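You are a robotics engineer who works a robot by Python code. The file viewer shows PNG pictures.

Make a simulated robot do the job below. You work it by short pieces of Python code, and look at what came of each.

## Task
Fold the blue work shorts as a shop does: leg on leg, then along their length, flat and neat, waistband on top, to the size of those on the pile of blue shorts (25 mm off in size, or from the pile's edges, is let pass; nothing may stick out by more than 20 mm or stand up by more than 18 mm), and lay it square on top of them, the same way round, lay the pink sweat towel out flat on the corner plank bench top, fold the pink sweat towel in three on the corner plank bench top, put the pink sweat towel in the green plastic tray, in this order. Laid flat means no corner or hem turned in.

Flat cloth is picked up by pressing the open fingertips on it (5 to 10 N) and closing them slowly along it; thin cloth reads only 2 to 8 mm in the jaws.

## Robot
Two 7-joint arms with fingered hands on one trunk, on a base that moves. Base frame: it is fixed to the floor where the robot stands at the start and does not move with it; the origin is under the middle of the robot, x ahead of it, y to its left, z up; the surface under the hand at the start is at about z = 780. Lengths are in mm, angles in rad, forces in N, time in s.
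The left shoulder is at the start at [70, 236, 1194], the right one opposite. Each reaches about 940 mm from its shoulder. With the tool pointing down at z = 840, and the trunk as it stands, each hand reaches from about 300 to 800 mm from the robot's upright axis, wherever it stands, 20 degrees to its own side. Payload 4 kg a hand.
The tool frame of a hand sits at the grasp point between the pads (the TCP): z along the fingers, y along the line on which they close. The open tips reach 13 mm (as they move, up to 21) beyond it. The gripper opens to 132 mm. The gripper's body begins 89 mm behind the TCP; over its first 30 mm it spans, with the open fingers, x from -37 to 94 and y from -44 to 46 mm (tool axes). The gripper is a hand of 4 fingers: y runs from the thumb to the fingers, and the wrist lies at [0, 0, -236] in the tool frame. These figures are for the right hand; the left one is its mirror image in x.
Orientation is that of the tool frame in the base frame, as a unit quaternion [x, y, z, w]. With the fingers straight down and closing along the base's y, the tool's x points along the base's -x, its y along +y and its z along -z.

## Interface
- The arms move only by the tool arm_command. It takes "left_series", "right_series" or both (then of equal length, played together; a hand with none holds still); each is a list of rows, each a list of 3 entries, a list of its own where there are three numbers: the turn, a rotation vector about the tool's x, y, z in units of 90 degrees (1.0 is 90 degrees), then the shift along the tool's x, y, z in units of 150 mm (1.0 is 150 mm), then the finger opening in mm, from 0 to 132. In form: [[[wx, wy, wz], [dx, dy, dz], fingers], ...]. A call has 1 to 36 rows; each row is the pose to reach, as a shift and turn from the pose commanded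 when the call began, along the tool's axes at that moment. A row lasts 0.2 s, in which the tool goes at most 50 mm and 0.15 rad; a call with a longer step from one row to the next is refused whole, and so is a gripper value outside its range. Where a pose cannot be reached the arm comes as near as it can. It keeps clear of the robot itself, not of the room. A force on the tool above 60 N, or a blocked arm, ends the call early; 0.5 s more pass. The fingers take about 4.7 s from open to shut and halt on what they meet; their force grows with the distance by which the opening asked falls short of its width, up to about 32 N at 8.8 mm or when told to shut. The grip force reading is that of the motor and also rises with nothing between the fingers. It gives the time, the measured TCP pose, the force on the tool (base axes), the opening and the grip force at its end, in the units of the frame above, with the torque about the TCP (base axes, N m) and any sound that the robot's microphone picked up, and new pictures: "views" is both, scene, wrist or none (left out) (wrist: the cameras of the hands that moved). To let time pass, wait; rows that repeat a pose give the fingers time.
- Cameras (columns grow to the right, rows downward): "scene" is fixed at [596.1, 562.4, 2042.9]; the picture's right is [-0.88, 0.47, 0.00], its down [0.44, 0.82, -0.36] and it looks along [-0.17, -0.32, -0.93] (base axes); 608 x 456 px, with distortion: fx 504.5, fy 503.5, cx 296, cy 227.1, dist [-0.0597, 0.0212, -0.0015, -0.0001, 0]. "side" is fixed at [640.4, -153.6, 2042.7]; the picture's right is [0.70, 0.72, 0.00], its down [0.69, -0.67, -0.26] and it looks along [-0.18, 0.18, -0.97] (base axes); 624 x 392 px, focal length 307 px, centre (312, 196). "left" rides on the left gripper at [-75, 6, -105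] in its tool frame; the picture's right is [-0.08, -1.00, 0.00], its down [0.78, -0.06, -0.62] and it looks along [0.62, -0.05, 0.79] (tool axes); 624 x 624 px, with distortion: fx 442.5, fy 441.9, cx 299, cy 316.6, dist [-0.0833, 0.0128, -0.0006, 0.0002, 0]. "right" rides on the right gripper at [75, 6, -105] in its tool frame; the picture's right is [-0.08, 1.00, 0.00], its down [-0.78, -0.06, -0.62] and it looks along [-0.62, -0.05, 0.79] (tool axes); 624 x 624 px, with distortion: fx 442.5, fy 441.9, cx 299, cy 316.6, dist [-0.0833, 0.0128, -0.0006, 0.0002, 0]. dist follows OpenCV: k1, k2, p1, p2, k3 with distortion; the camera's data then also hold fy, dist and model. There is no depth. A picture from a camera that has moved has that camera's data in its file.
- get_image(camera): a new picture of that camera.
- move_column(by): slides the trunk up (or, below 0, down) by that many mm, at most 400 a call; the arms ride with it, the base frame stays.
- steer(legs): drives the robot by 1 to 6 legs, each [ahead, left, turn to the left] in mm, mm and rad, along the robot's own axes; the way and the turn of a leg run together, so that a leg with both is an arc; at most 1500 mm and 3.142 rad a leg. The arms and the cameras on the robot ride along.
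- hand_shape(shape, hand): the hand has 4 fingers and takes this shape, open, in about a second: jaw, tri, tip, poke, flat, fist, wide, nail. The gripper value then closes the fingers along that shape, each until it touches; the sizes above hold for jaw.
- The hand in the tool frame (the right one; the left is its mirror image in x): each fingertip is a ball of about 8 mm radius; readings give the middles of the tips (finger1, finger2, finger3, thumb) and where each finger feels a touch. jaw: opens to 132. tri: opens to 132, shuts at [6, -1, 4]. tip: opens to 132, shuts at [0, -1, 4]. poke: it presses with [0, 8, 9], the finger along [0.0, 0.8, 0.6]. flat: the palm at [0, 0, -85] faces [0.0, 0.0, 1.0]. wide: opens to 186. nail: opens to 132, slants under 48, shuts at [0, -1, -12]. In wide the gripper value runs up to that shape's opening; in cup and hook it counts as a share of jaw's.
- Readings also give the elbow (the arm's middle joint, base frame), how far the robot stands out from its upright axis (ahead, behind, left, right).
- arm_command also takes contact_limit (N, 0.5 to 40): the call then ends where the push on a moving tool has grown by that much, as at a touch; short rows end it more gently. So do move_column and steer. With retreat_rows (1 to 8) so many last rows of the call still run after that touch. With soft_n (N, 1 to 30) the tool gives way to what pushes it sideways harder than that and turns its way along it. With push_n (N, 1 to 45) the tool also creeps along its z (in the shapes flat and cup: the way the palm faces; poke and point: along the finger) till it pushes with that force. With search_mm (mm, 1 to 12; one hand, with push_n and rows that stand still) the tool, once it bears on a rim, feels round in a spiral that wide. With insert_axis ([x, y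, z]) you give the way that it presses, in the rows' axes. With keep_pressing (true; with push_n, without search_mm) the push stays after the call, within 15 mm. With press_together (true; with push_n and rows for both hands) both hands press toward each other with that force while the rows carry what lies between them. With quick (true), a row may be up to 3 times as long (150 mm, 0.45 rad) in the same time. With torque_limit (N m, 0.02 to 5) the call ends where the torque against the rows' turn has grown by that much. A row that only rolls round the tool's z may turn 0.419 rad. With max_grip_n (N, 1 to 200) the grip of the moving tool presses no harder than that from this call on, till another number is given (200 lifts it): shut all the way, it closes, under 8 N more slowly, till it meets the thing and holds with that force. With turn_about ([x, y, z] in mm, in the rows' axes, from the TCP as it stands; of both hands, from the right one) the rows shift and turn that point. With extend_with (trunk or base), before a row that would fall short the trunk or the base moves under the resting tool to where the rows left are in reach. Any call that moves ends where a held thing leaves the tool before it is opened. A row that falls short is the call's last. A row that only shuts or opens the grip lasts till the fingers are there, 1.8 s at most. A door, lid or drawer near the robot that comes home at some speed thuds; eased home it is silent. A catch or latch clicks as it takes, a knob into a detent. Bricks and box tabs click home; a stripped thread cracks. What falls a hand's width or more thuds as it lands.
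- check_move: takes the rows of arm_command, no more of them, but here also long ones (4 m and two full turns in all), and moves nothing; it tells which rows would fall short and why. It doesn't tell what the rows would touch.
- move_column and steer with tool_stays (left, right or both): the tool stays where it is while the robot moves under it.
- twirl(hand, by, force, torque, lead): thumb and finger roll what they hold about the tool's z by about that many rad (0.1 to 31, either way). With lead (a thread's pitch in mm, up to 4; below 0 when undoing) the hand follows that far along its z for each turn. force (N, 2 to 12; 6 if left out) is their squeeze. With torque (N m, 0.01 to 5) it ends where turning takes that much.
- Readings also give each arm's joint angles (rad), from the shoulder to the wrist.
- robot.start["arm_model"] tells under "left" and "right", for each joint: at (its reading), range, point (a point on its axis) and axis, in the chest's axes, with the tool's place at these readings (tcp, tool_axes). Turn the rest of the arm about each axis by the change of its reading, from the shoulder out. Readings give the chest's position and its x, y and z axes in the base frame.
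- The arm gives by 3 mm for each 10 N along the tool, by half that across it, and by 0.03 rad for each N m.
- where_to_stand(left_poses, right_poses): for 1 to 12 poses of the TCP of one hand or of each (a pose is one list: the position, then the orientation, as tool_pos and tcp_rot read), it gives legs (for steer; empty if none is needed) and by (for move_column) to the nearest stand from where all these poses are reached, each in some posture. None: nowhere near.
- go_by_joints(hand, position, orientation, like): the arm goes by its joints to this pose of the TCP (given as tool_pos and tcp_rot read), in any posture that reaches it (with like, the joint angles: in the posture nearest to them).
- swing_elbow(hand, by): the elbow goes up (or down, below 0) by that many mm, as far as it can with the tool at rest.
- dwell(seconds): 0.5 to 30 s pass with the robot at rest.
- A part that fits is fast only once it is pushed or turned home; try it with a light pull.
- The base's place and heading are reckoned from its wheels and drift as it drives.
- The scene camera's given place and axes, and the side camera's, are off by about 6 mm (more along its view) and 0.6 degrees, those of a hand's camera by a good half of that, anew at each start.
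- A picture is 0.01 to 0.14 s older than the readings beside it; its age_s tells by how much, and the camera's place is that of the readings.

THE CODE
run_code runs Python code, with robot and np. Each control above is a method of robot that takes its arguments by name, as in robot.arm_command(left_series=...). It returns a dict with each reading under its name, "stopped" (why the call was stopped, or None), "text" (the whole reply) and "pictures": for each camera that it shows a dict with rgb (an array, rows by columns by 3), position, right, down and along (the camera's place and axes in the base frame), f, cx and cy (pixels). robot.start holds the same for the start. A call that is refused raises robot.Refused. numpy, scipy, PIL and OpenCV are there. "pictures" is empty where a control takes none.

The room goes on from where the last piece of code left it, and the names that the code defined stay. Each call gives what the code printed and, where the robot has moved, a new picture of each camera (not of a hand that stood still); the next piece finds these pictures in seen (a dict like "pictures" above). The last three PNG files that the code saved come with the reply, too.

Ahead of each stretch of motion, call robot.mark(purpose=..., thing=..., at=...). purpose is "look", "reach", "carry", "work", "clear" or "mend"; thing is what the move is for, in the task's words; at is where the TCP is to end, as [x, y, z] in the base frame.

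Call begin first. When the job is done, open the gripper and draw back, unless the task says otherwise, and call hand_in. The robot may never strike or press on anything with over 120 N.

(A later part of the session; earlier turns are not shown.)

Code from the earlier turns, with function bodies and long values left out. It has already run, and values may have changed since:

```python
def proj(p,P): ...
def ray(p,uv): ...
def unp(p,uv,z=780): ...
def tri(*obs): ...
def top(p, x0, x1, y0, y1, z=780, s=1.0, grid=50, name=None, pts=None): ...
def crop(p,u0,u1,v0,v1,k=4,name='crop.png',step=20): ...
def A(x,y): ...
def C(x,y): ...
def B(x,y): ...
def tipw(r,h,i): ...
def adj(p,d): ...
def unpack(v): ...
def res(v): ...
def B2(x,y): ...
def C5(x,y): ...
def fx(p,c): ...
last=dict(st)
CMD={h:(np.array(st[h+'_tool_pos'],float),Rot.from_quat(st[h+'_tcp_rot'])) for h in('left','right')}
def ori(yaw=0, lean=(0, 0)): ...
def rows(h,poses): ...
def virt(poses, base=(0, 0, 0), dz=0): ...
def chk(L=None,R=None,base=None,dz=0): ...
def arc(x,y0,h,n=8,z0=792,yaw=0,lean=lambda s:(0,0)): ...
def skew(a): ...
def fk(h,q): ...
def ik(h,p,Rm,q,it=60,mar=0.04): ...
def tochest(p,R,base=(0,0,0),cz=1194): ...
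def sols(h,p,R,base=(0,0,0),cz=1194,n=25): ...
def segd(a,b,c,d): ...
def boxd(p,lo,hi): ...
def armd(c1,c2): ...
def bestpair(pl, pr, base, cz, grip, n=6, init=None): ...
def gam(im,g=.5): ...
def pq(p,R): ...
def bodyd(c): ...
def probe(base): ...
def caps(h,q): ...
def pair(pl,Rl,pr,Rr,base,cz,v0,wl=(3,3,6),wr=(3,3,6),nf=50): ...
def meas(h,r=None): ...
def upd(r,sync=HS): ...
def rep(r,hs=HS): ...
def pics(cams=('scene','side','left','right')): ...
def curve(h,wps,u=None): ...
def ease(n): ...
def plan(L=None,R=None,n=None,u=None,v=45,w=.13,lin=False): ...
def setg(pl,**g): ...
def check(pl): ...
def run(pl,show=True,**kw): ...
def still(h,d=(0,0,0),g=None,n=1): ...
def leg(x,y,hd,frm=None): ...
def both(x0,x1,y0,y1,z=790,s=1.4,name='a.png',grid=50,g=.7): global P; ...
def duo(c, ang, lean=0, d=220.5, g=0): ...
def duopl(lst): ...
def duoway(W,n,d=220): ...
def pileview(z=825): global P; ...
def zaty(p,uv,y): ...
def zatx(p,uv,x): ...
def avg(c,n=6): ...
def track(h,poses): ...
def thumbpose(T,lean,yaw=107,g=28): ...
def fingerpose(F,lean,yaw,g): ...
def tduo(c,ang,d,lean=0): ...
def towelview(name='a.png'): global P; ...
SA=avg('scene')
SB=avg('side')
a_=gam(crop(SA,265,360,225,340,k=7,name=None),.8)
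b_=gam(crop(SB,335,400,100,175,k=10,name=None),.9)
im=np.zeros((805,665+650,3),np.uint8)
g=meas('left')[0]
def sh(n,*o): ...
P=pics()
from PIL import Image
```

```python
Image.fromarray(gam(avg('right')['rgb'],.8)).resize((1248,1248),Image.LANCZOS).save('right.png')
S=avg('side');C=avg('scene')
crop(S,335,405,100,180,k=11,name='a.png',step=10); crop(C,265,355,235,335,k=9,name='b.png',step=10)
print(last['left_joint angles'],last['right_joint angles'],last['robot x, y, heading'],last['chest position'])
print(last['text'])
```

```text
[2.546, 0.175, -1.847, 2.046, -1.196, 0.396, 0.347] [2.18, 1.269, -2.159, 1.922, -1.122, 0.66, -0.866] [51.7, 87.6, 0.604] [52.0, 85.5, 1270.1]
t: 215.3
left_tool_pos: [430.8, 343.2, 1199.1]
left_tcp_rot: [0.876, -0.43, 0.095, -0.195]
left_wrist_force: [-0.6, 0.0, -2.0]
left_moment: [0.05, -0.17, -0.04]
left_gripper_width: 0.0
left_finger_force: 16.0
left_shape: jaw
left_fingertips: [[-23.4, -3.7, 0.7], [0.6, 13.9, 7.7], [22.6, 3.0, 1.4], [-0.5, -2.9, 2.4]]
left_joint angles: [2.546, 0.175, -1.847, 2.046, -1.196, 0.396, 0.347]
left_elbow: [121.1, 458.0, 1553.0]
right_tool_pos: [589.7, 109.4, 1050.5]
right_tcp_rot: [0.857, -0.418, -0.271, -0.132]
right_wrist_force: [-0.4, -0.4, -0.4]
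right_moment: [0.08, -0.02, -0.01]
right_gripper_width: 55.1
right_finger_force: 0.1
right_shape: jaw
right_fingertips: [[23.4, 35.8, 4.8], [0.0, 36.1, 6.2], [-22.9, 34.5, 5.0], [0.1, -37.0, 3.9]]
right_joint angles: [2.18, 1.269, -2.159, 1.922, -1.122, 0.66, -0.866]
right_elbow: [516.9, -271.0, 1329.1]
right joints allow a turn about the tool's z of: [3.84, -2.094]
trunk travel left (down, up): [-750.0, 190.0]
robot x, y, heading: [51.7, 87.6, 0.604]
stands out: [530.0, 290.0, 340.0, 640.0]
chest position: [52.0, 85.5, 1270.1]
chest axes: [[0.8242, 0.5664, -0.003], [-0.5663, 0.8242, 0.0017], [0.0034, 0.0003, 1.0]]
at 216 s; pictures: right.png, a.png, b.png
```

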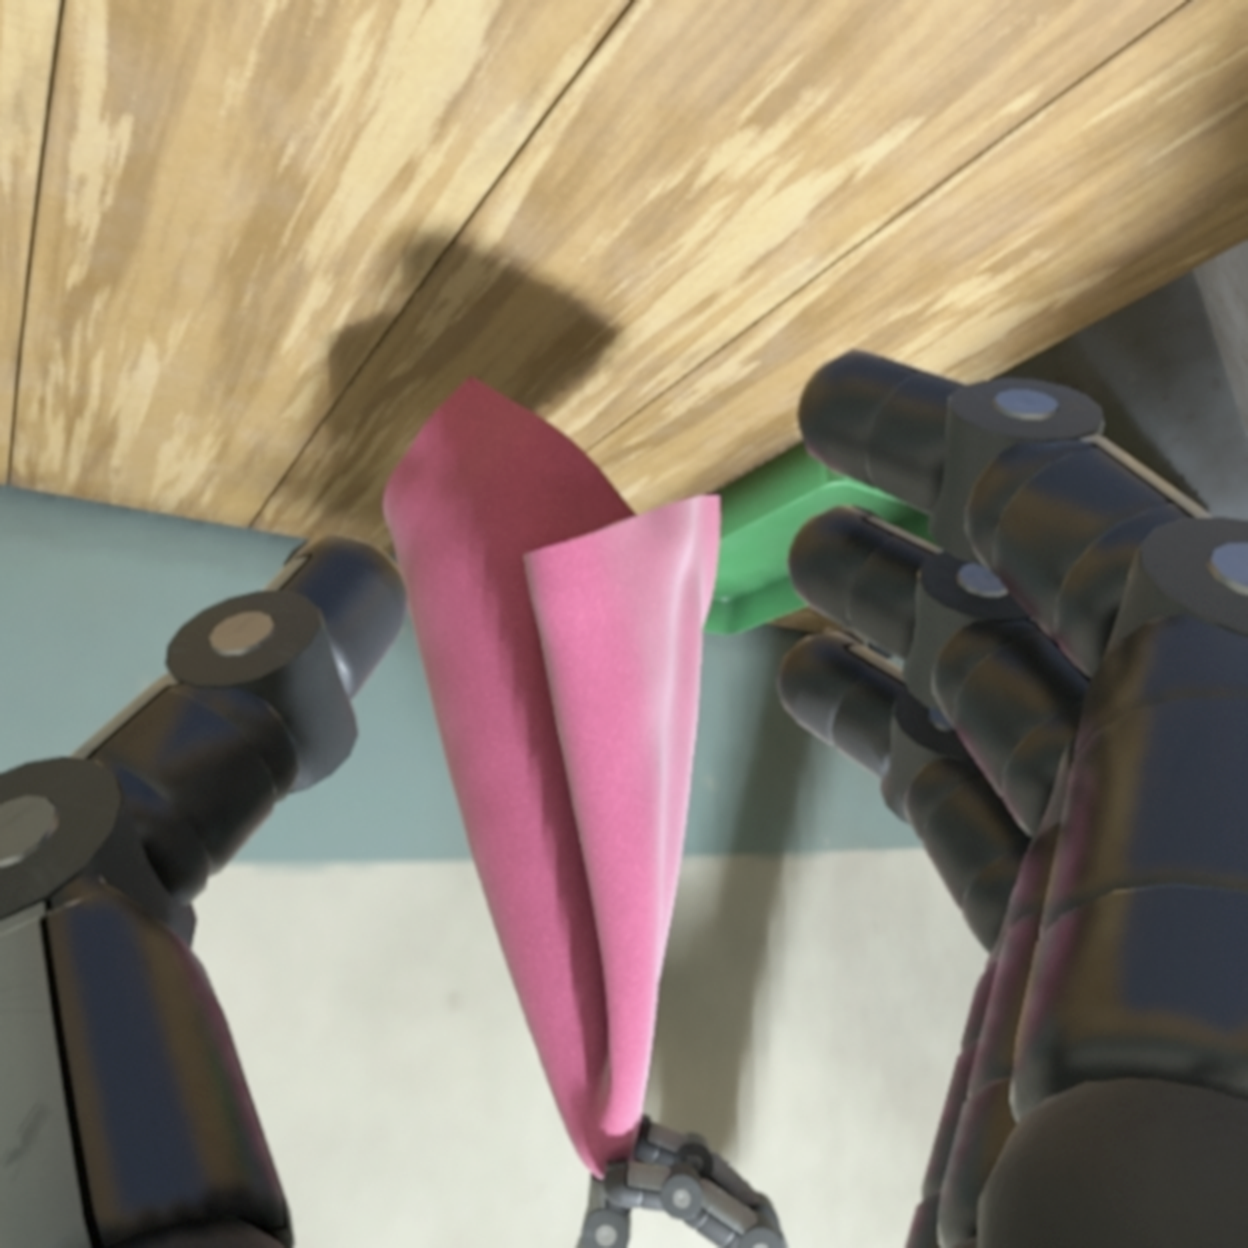

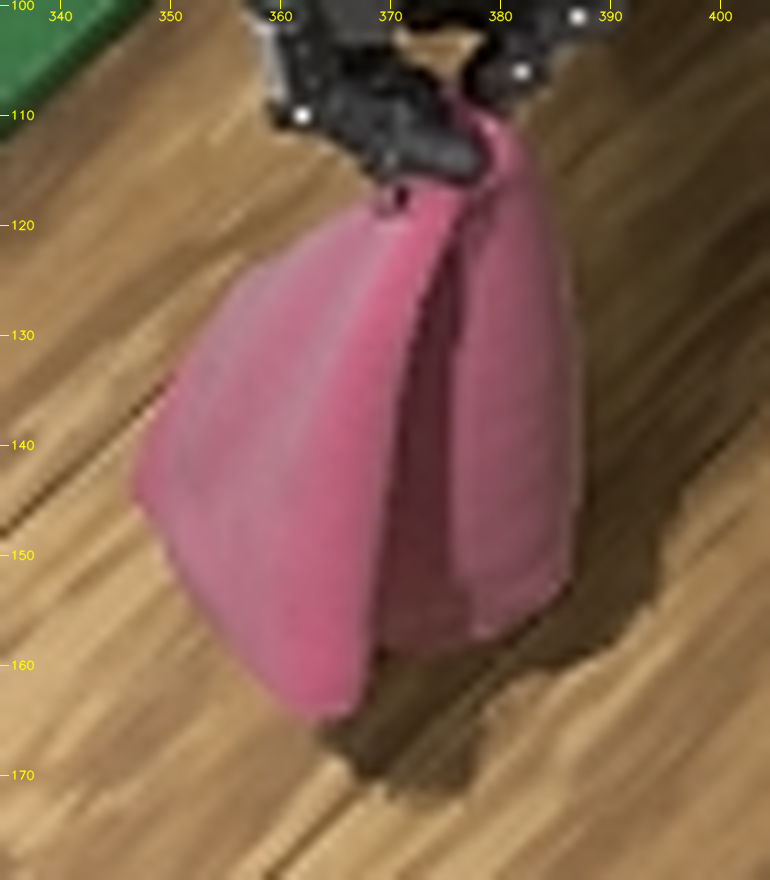

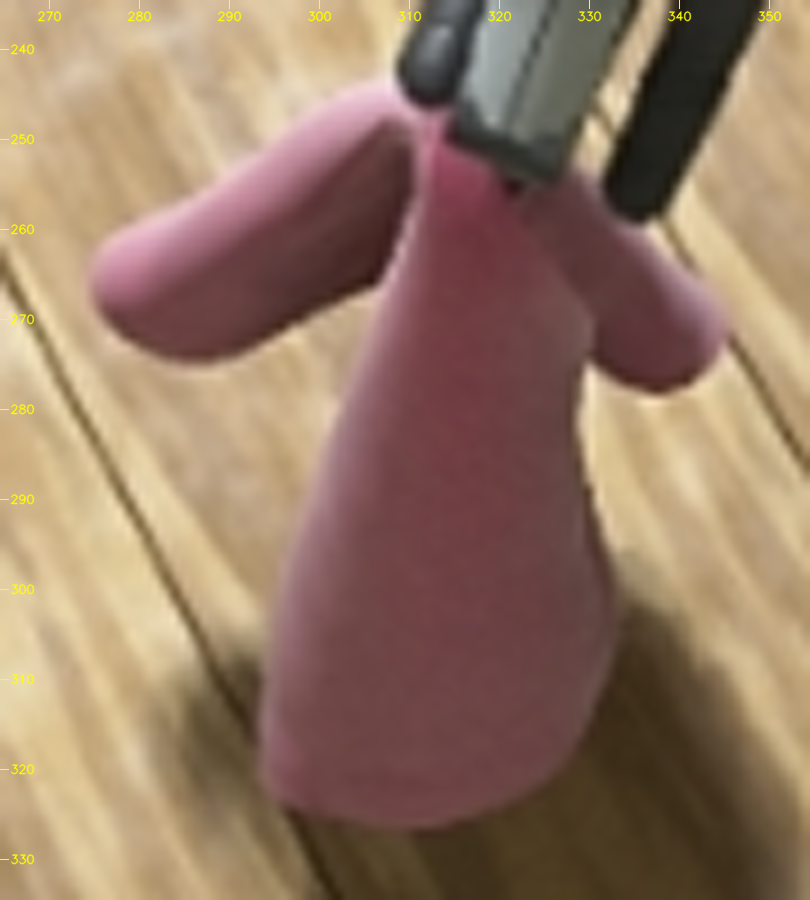

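```python
def ld(yaw,lean,hd): 
    a=np.radians(hd); return ori(yaw,(lean*np.cos(a),lean*np.sin(a)))
W=[((560,400,1215),ld(80,25,35),0),((665,425,1185),ld(42,25,30),0),((610,392,1090),ld(40,25,30),0),((480,315,950),ld(40,22,30),0),((345,240,835),ld(40,15,30),0)]
pl=plan(L=W,n=30)
print(len(pl['left'])); print(check(pl))
print(track('left',pl['left']))
```

```text
36
every row is in reach
(array([[ 126.,  457., 1552.],
       [ 127.,  456., 1552.],
       [ 129.,  455., 1552.],
       [ 132.,  453., 1551.],
       [ 135.,  451., 1550.],
       [ 139.,  448., 1549.],
       [ 144.,  445., 1548.],
       [ 149.,  441., 1547.],
       [ 156.,  436., 1545.],
       [ 163.,  430., 1542.],
       [ 171.,  424., 1539.],
       [ 180.,  417., 1535.],
       [ 191.,  408., 1529.],
       [ 205.,  399., 1520.],
       [ 220.,  389., 1509.],
       [ 233.,  380., 1497.],
       [ 242.,  375., 1487.],
       [ 246.,  373., 1483.],
       [ 243.,  381., 1484.],
       [ 239.,  392., 1486.],
       [ 237.,  401., 1485.],
       [ 238.,  406., 1482.],
       [ 239.,  409., 1478.],
       [ 242.,  411., 1474.],
       [ 246.,  410., 1469.],
       [ 252.,  408., 1462.],
       [ 258.,  405., 1455.],
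       [ 264.,  401., 1446.],
       [ 271.,  397., 1436.],
       [ 278.,  392., 1426.],
       [ 284.,  387., 1416.],
       [ 290.,  381., 1406.],
       [ 295.,  375., 1396.],
       [ 299.,  370., 1386.],
       [ 303.,  364., 1378.],
       [ 306.,  359., 1370.]]), array([ 1.96, -0.39, -2.31,  2.11, -0.79, -0.28, -0.7 ]), np.float64(0.0008284008414818756))
at 216 s; pictures: scene, side
```

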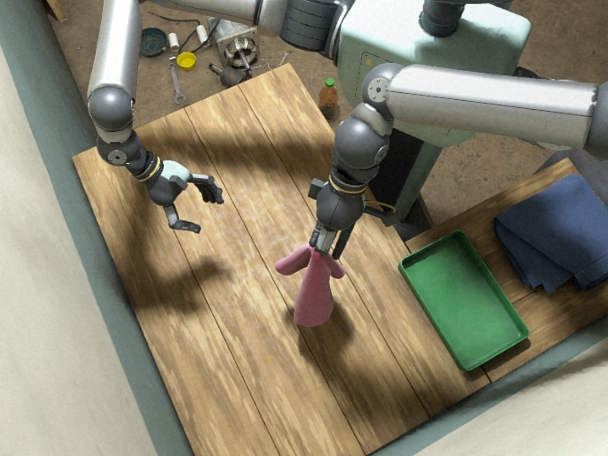

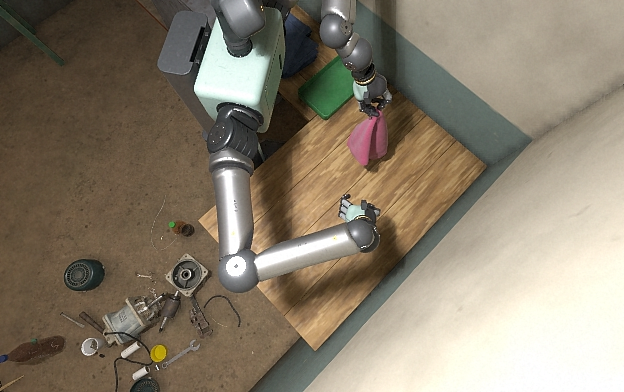

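```python
robot.mark(purpose='work',thing='pink sweat towel',at=[345,240,835])
r=run(pl)
both(200,845,0,700,z=790,s=1.2)
Image.fromarray(gam(P['left']['rgb'],.8)).resize((936,936),Image.LANCZOS).save('l.png')
Image.fromarray(gam(P['right']['rgb'],.8)).resize((936,936),Image.LANCZOS).save('r.png')
```

```text
t 224.1 stopped None base [51.7, 87.6, 0.604] chest z 1271.4
  left [343.6, 242.5, 834.4] z [ 0.22  0.13 -0.97] y [-0.64  0.77 -0.04] F [-0.5, 0.1, -0.3] w 0.0 gf 16.1 q [1.686, -0.185, -2.129, 2.089, -1.157, -0.398, -0.806]
   ! left joints allow a turn about the tool's z of: [2.269, -3.84]
at 224 s; pictures: scene, left, side, a.png, l.png, r.png
```

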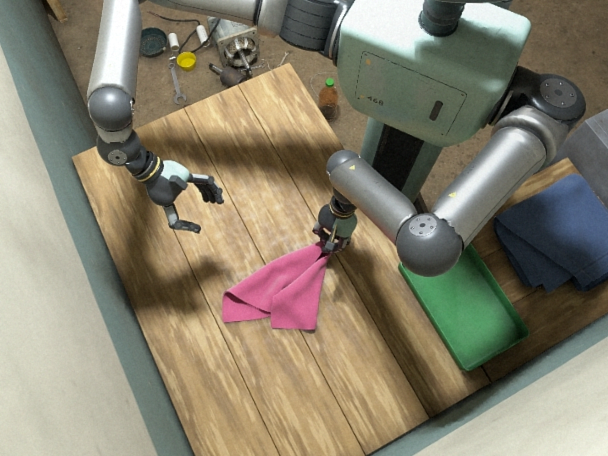

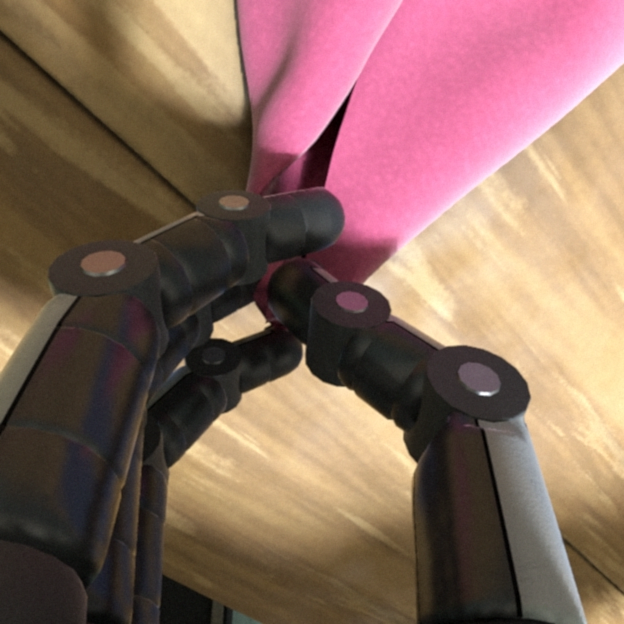

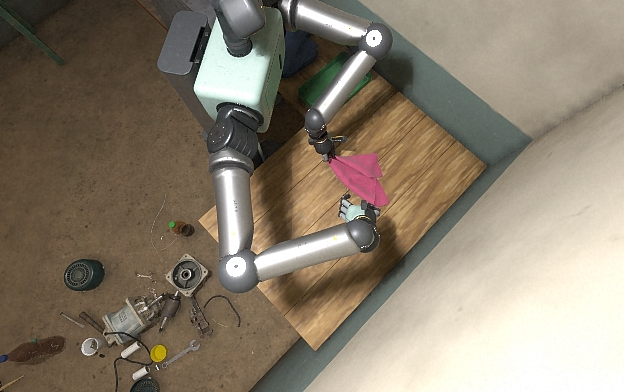

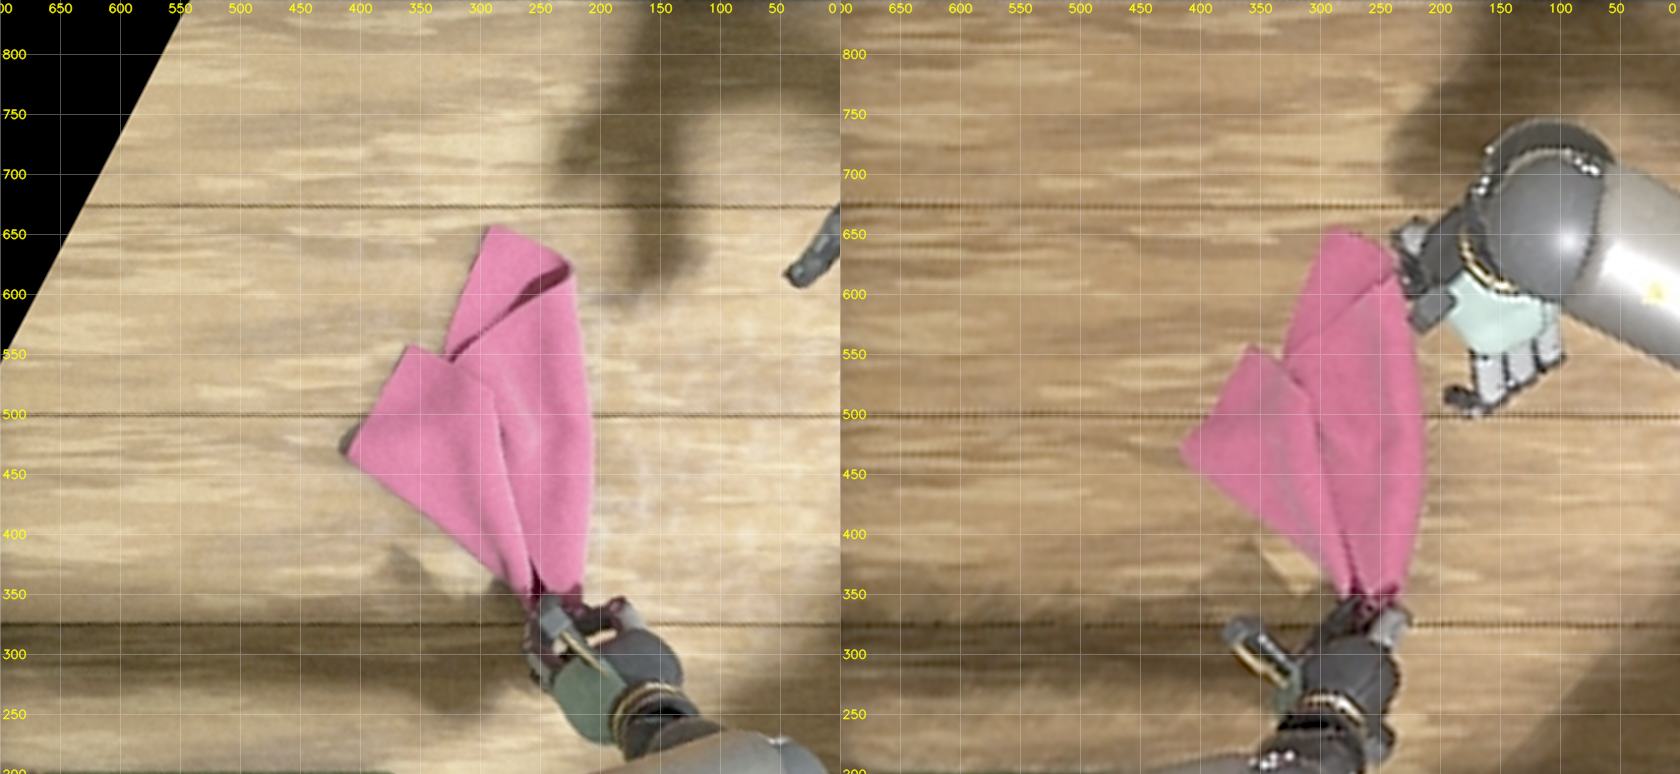

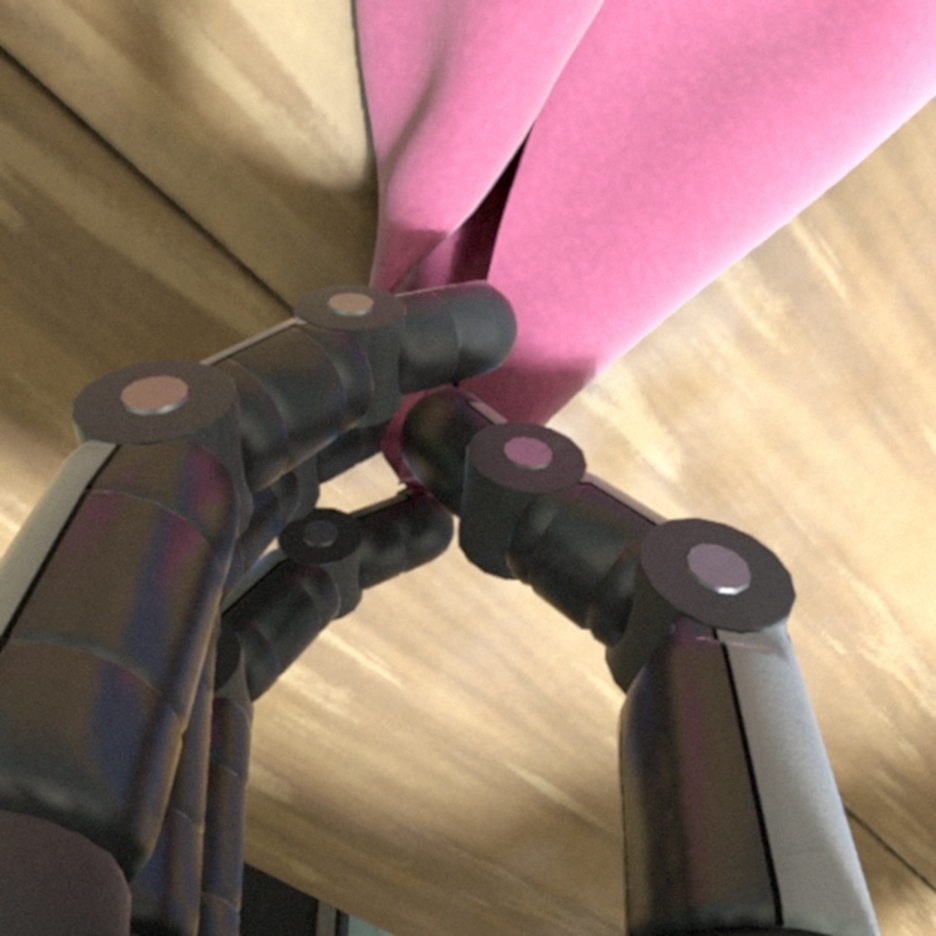

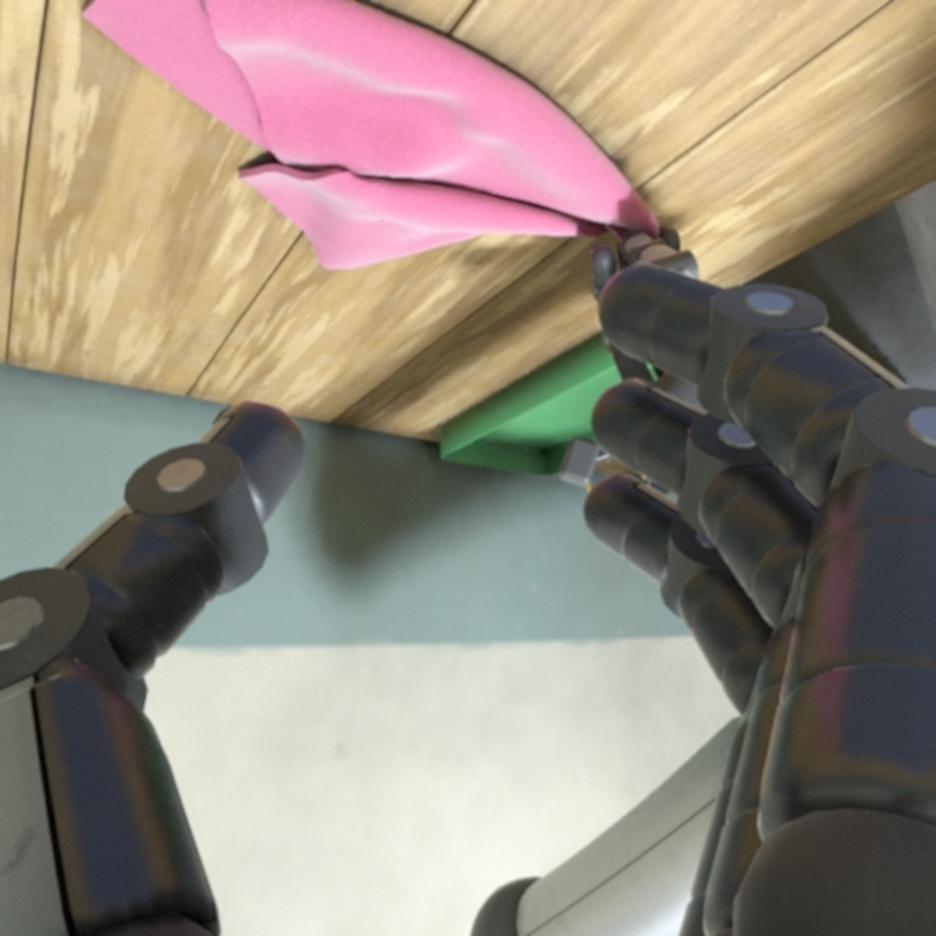

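```python
C=avg('scene',10); Rr=avg('right',8); S=avg('side',10); Lc=avg('left',6)
crop(C,212,342,230,342,k=9,name='a.png',step=10)
Image.fromarray(gam(crop(Rr,40,460,0,200,k=3.6,name=None),1.4)).save('b.png')
Image.fromarray(gam(top(C,300,700,170,470,z=790,s=3,grid=50),1.0)).save('c.png')
```

```text
at 224 s; pictures: a.png, b.png, c.png
```

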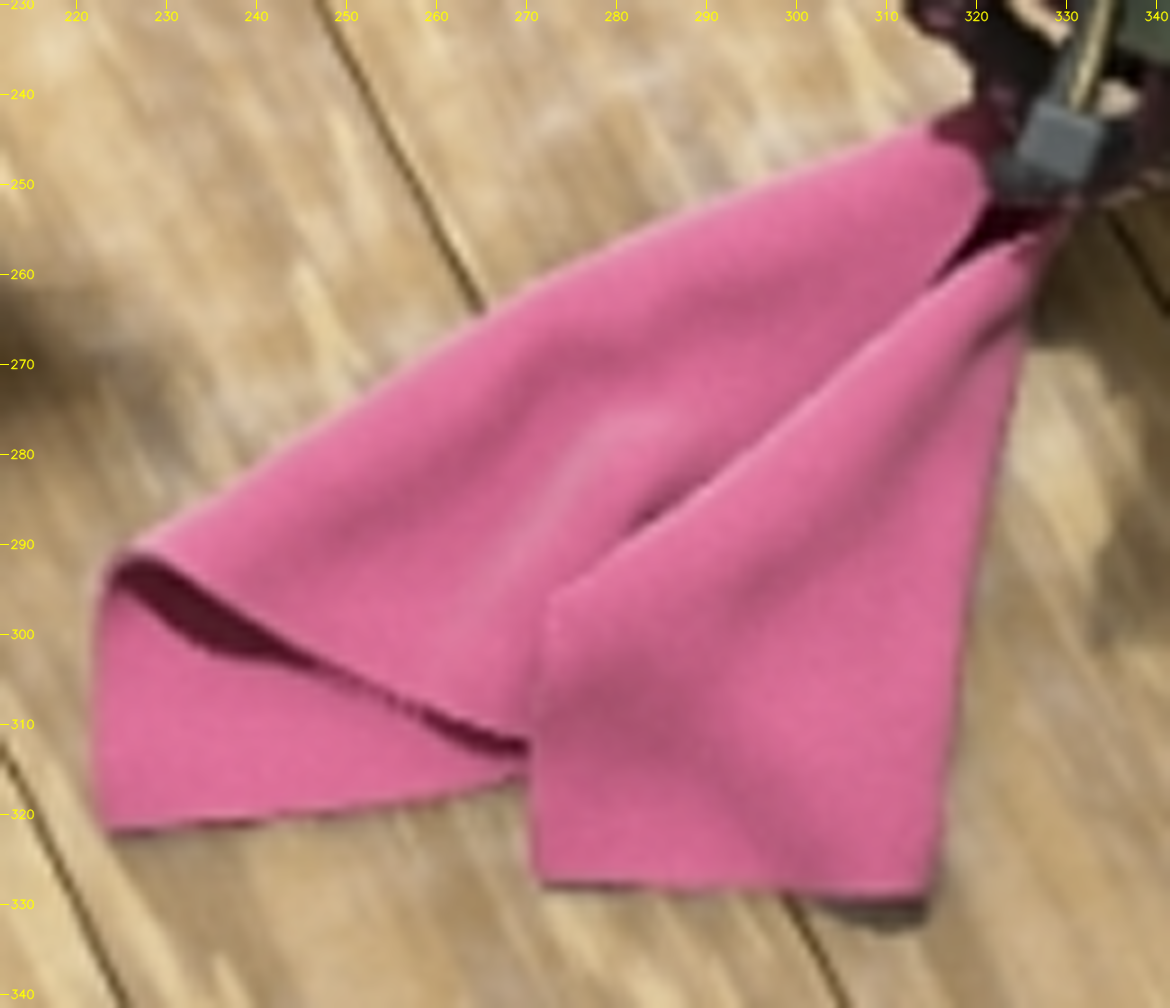

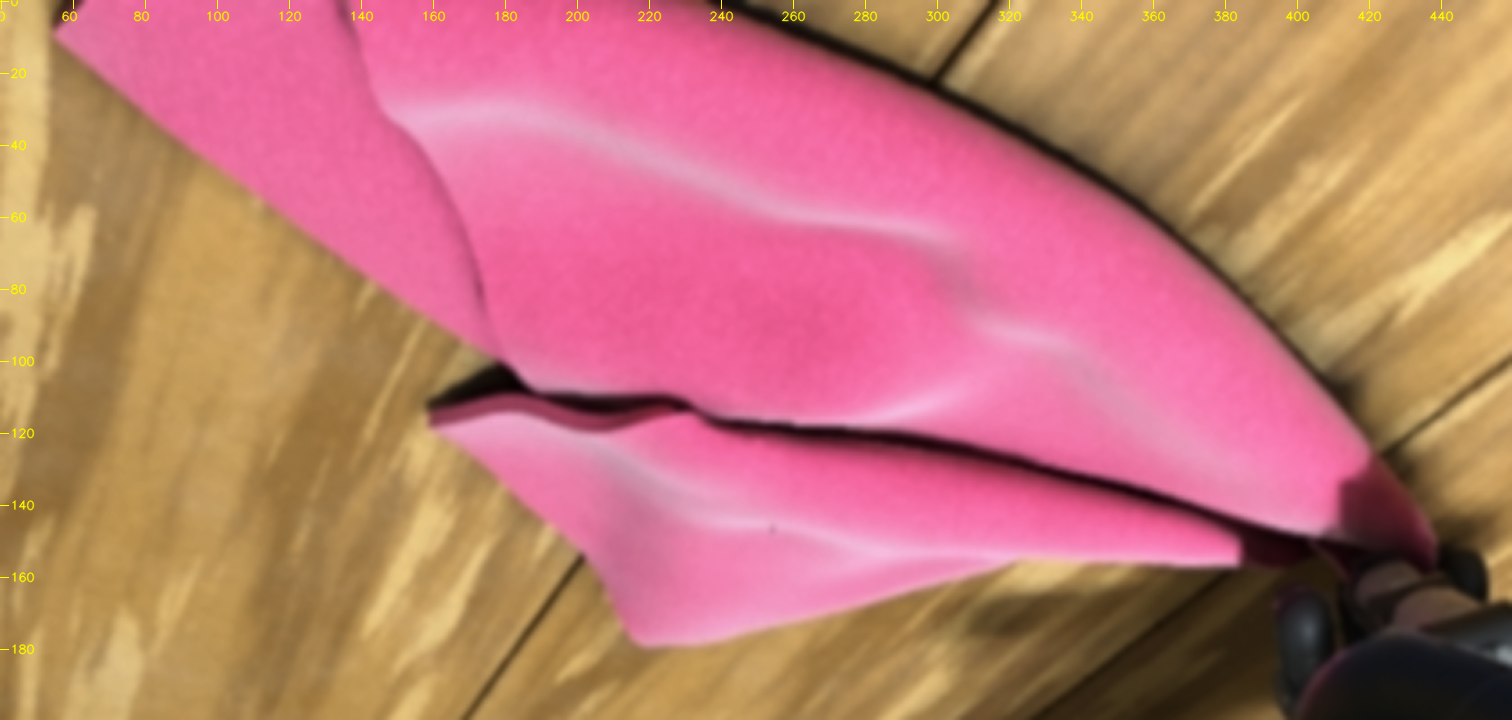

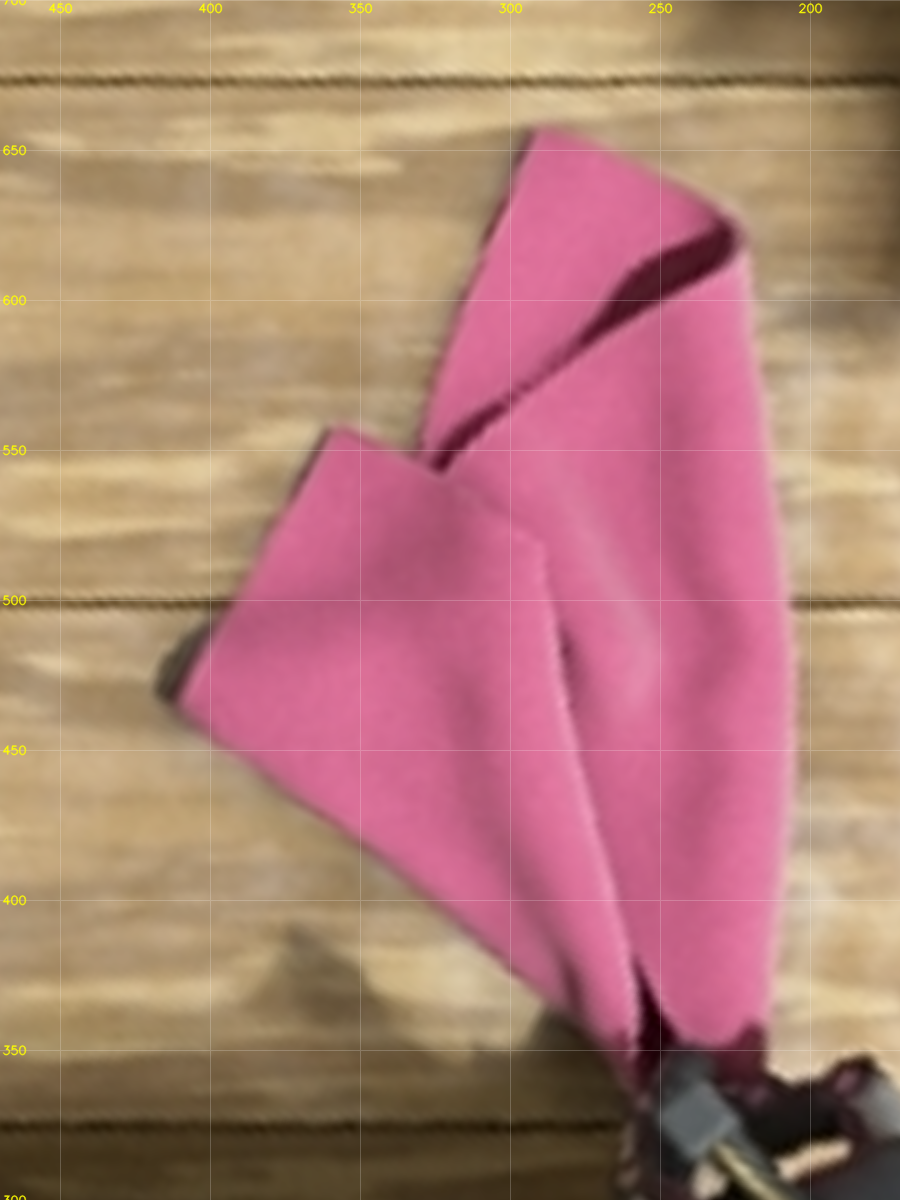

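```python
robot.mark(purpose='reach',thing='pink sweat towel',at=[511,370,850])
p0,R0=CMD['left']
rel=[(p0+np.array([-3,-1.5,-2])*(i+1),R0,g) for i,g in enumerate([8,16,24,32,40])]
sv=CMD['left']; CMD['left']=rel[-1][:2]
hov=fingerpose((480,385,845),4,65,56)
a=plan(L=[((345,250,885),ld(46,10,30),56),((440,325,890),ld(58,2,100),56),hov],n=14)
CMD['left']=sv
Lp=rel+[(p,R,56) for p,R,_ in a['left']]
b=plan(R=[((690,170,900),ori(75),56)],n=len(Lp))
pl={'left':Lp,'right':b['right']}
print(len(Lp),len(b['right']),check(pl))
if 'every row' in check(pl):
    r=run(pl)
    both(300,750,130,500,z=790,s=2)
    Image.fromarray(gam(avg('left')['rgb'],1.0)).resize((1248,1248),Image.LANCZOS).save('l.png')
    Image.fromarray(gam(avg('right')['rgb'],1.0)).resize((1248,1248),Image.LANCZOS).save('r.png')
```

```text
19 19 every row is in reach
t 229.1 stopped None base [51.7, 87.6, 0.604] chest z 1271.3
  left [511.7, 373.4, 847.8] z [-0.06  0.03 -1.  ] y [-0.91  0.41  0.07] F [0.2, 0.4, 0.0] w 55.4 gf 0.1 q [1.658, -0.093, -2.126, 1.222, -1.131, 0.283, -1.262]
  right [690.1, 169.9, 900.2] z [-0.  0. -1.] y [-0.97  0.26  0.  ] F [-0.5, -0.1, 0.0] w 55.1 gf 0.1 q [1.827, 0.682, -2.18, 1.541, -1.129, 0.208, 0.14]
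   ! left joints allow a turn about the tool's z of: [2.094, -4.363]
   ! right joints allow a turn about the tool's z of: [2.967, -3.316]
at 229 s; pictures: scene, right, left, side, a.png, l.png, r.png
```

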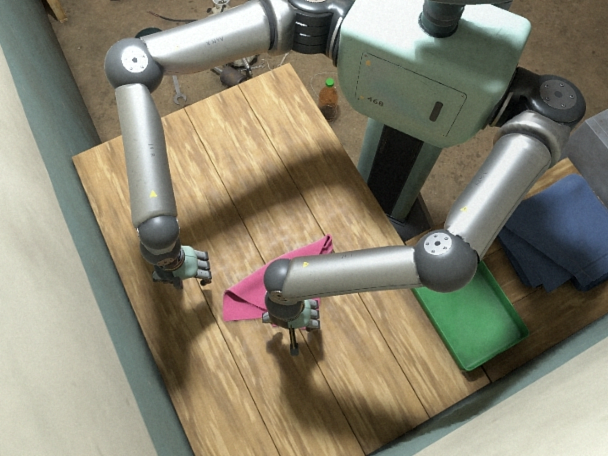

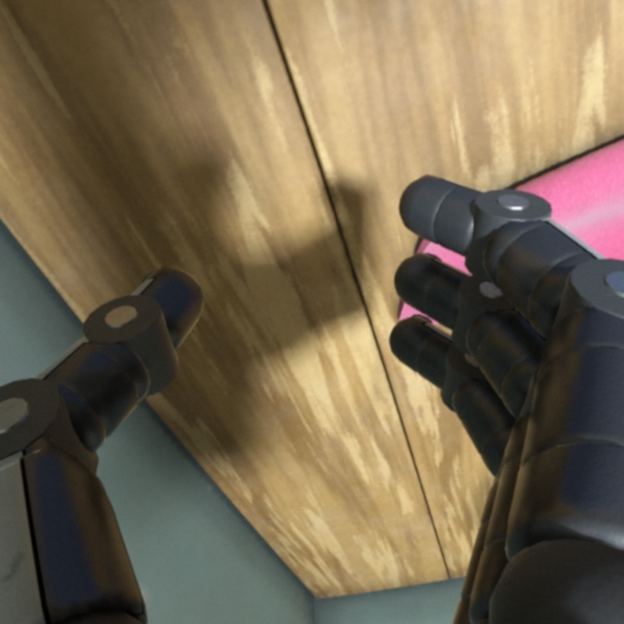

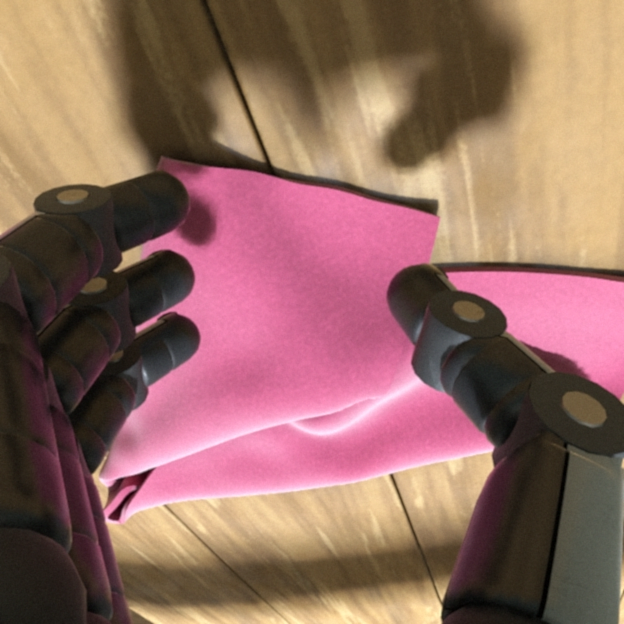

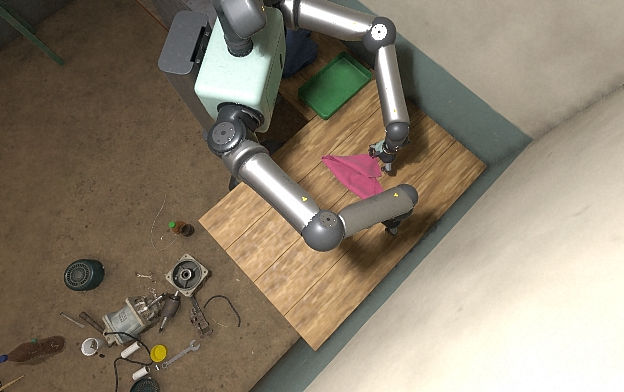

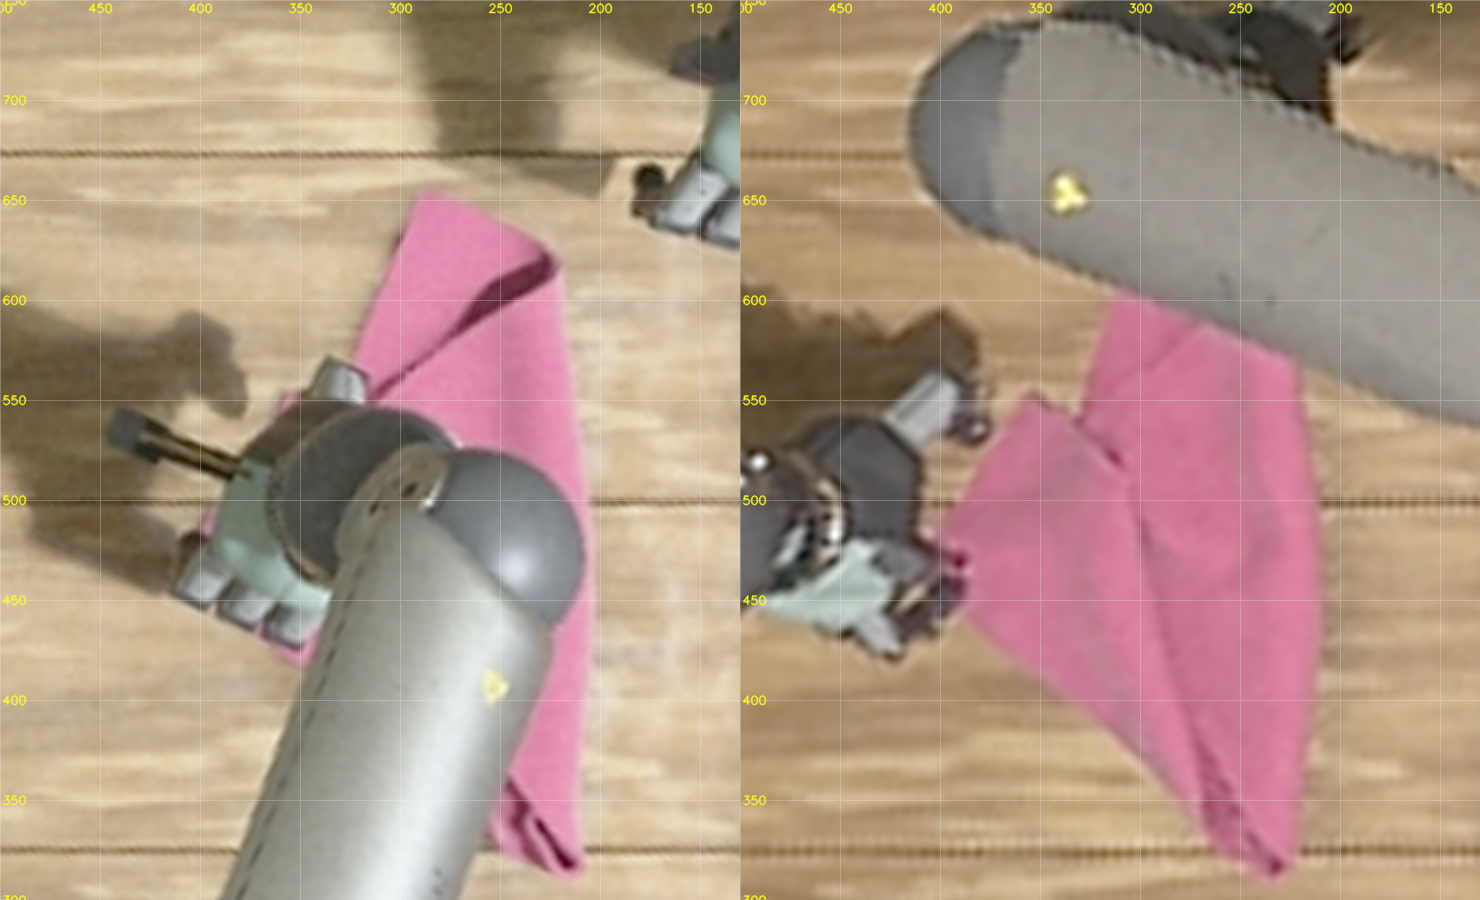

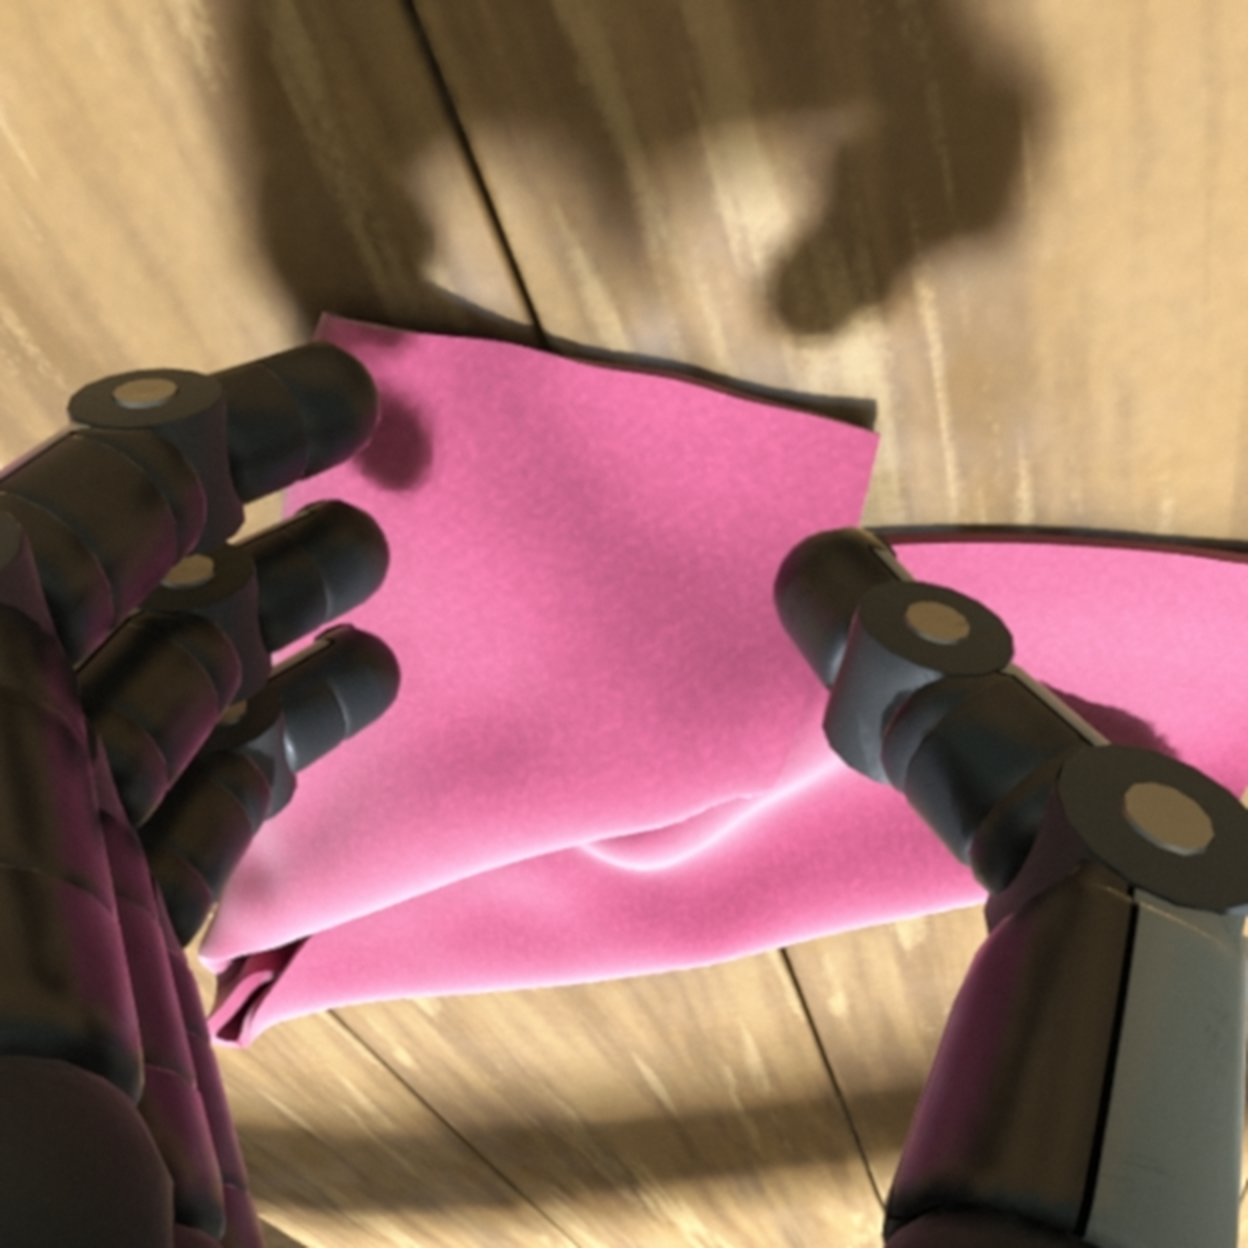

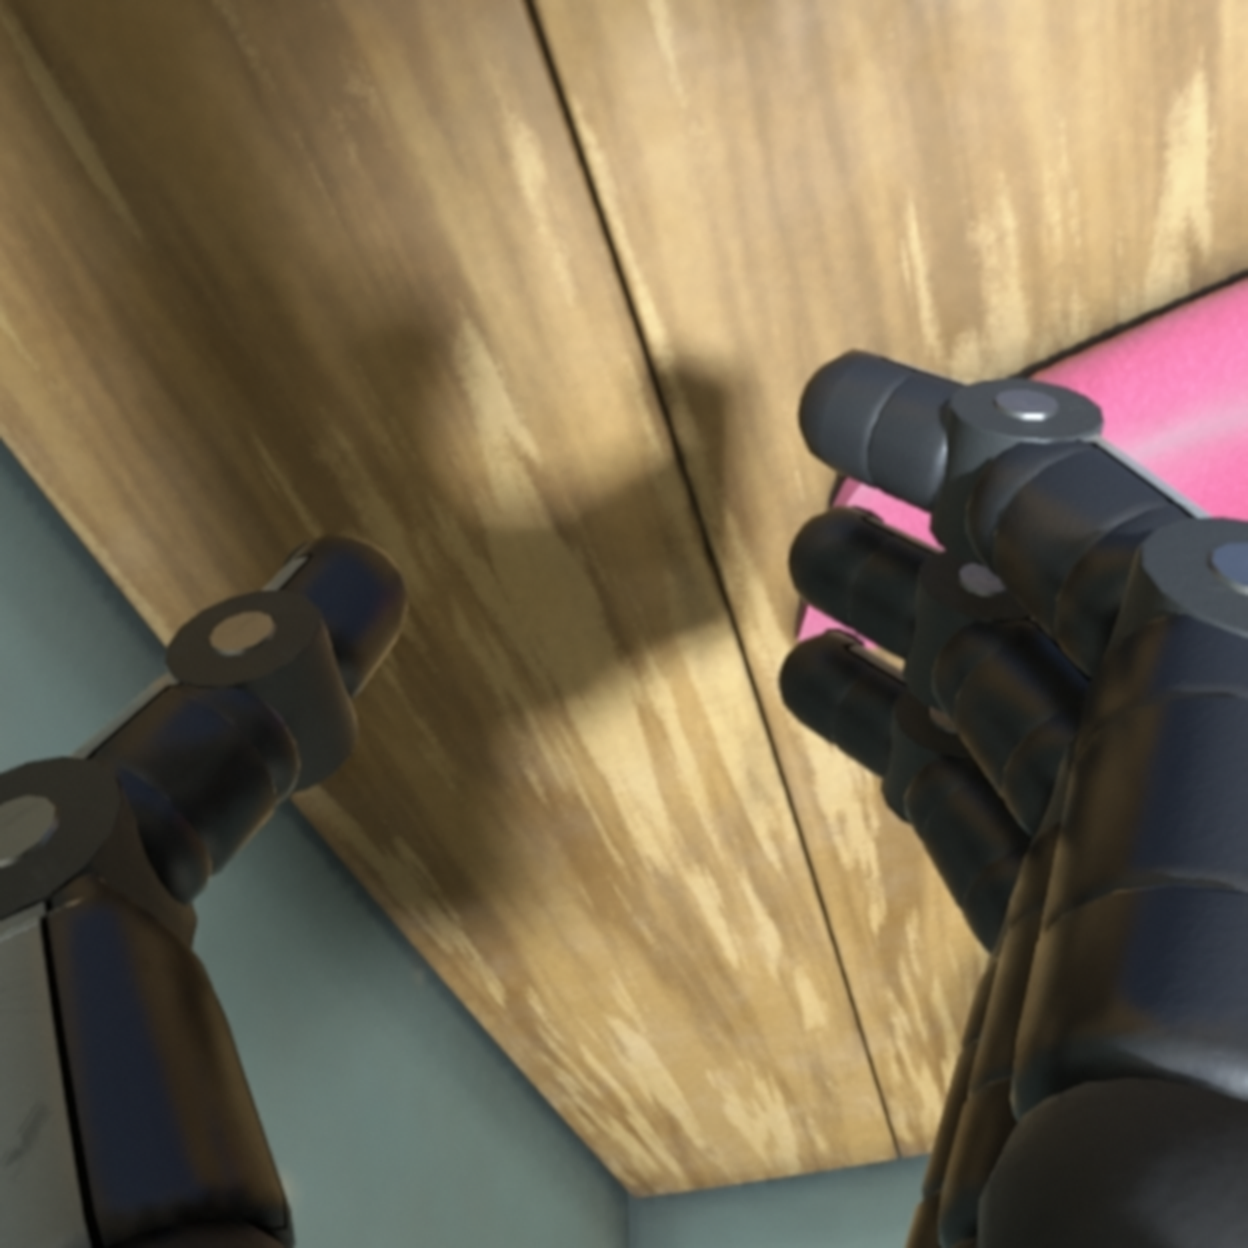

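```python
Lc=avg('left')
for z in (786,790,795,800): print(z,unp(Lc,[(439,216.5),(161,156.5),(270,174),(350,191),(432,262),(623,280)],z)[:,:2].round().tolist())
top(Lc,420,640,280,450,z=790,s=5,grid=20,name='a.png')
print([tipw(last,'left',i).round() for i in range(4)])
```

```text
786 [[560.0, 355.0], [465.0, 413.0], [502.0, 392.0], [529.0, 376.0], [554.0, 335.0], [632.0, 302.0]]
790 [[560.0, 357.0], [467.0, 413.0], [503.0, 393.0], [530.0, 378.0], [553.0, 338.0], [630.0, 305.0]]
795 [[559.0, 360.0], [469.0, 414.0], [504.0, 395.0], [530.0, 380.0], [553.0, 341.0], [627.0, 309.0]]
800 [[559.0, 362.0], [472.0, 415.0], [506.0, 396.0], [531.0, 382.0], [553.0, 344.0], [624.0, 313.0]]
[array([489., 409., 845.]), array([479., 388., 845.]), array([469., 368., 845.]), array([545., 358., 841.])]
at 229 s; pictures: a.png
```

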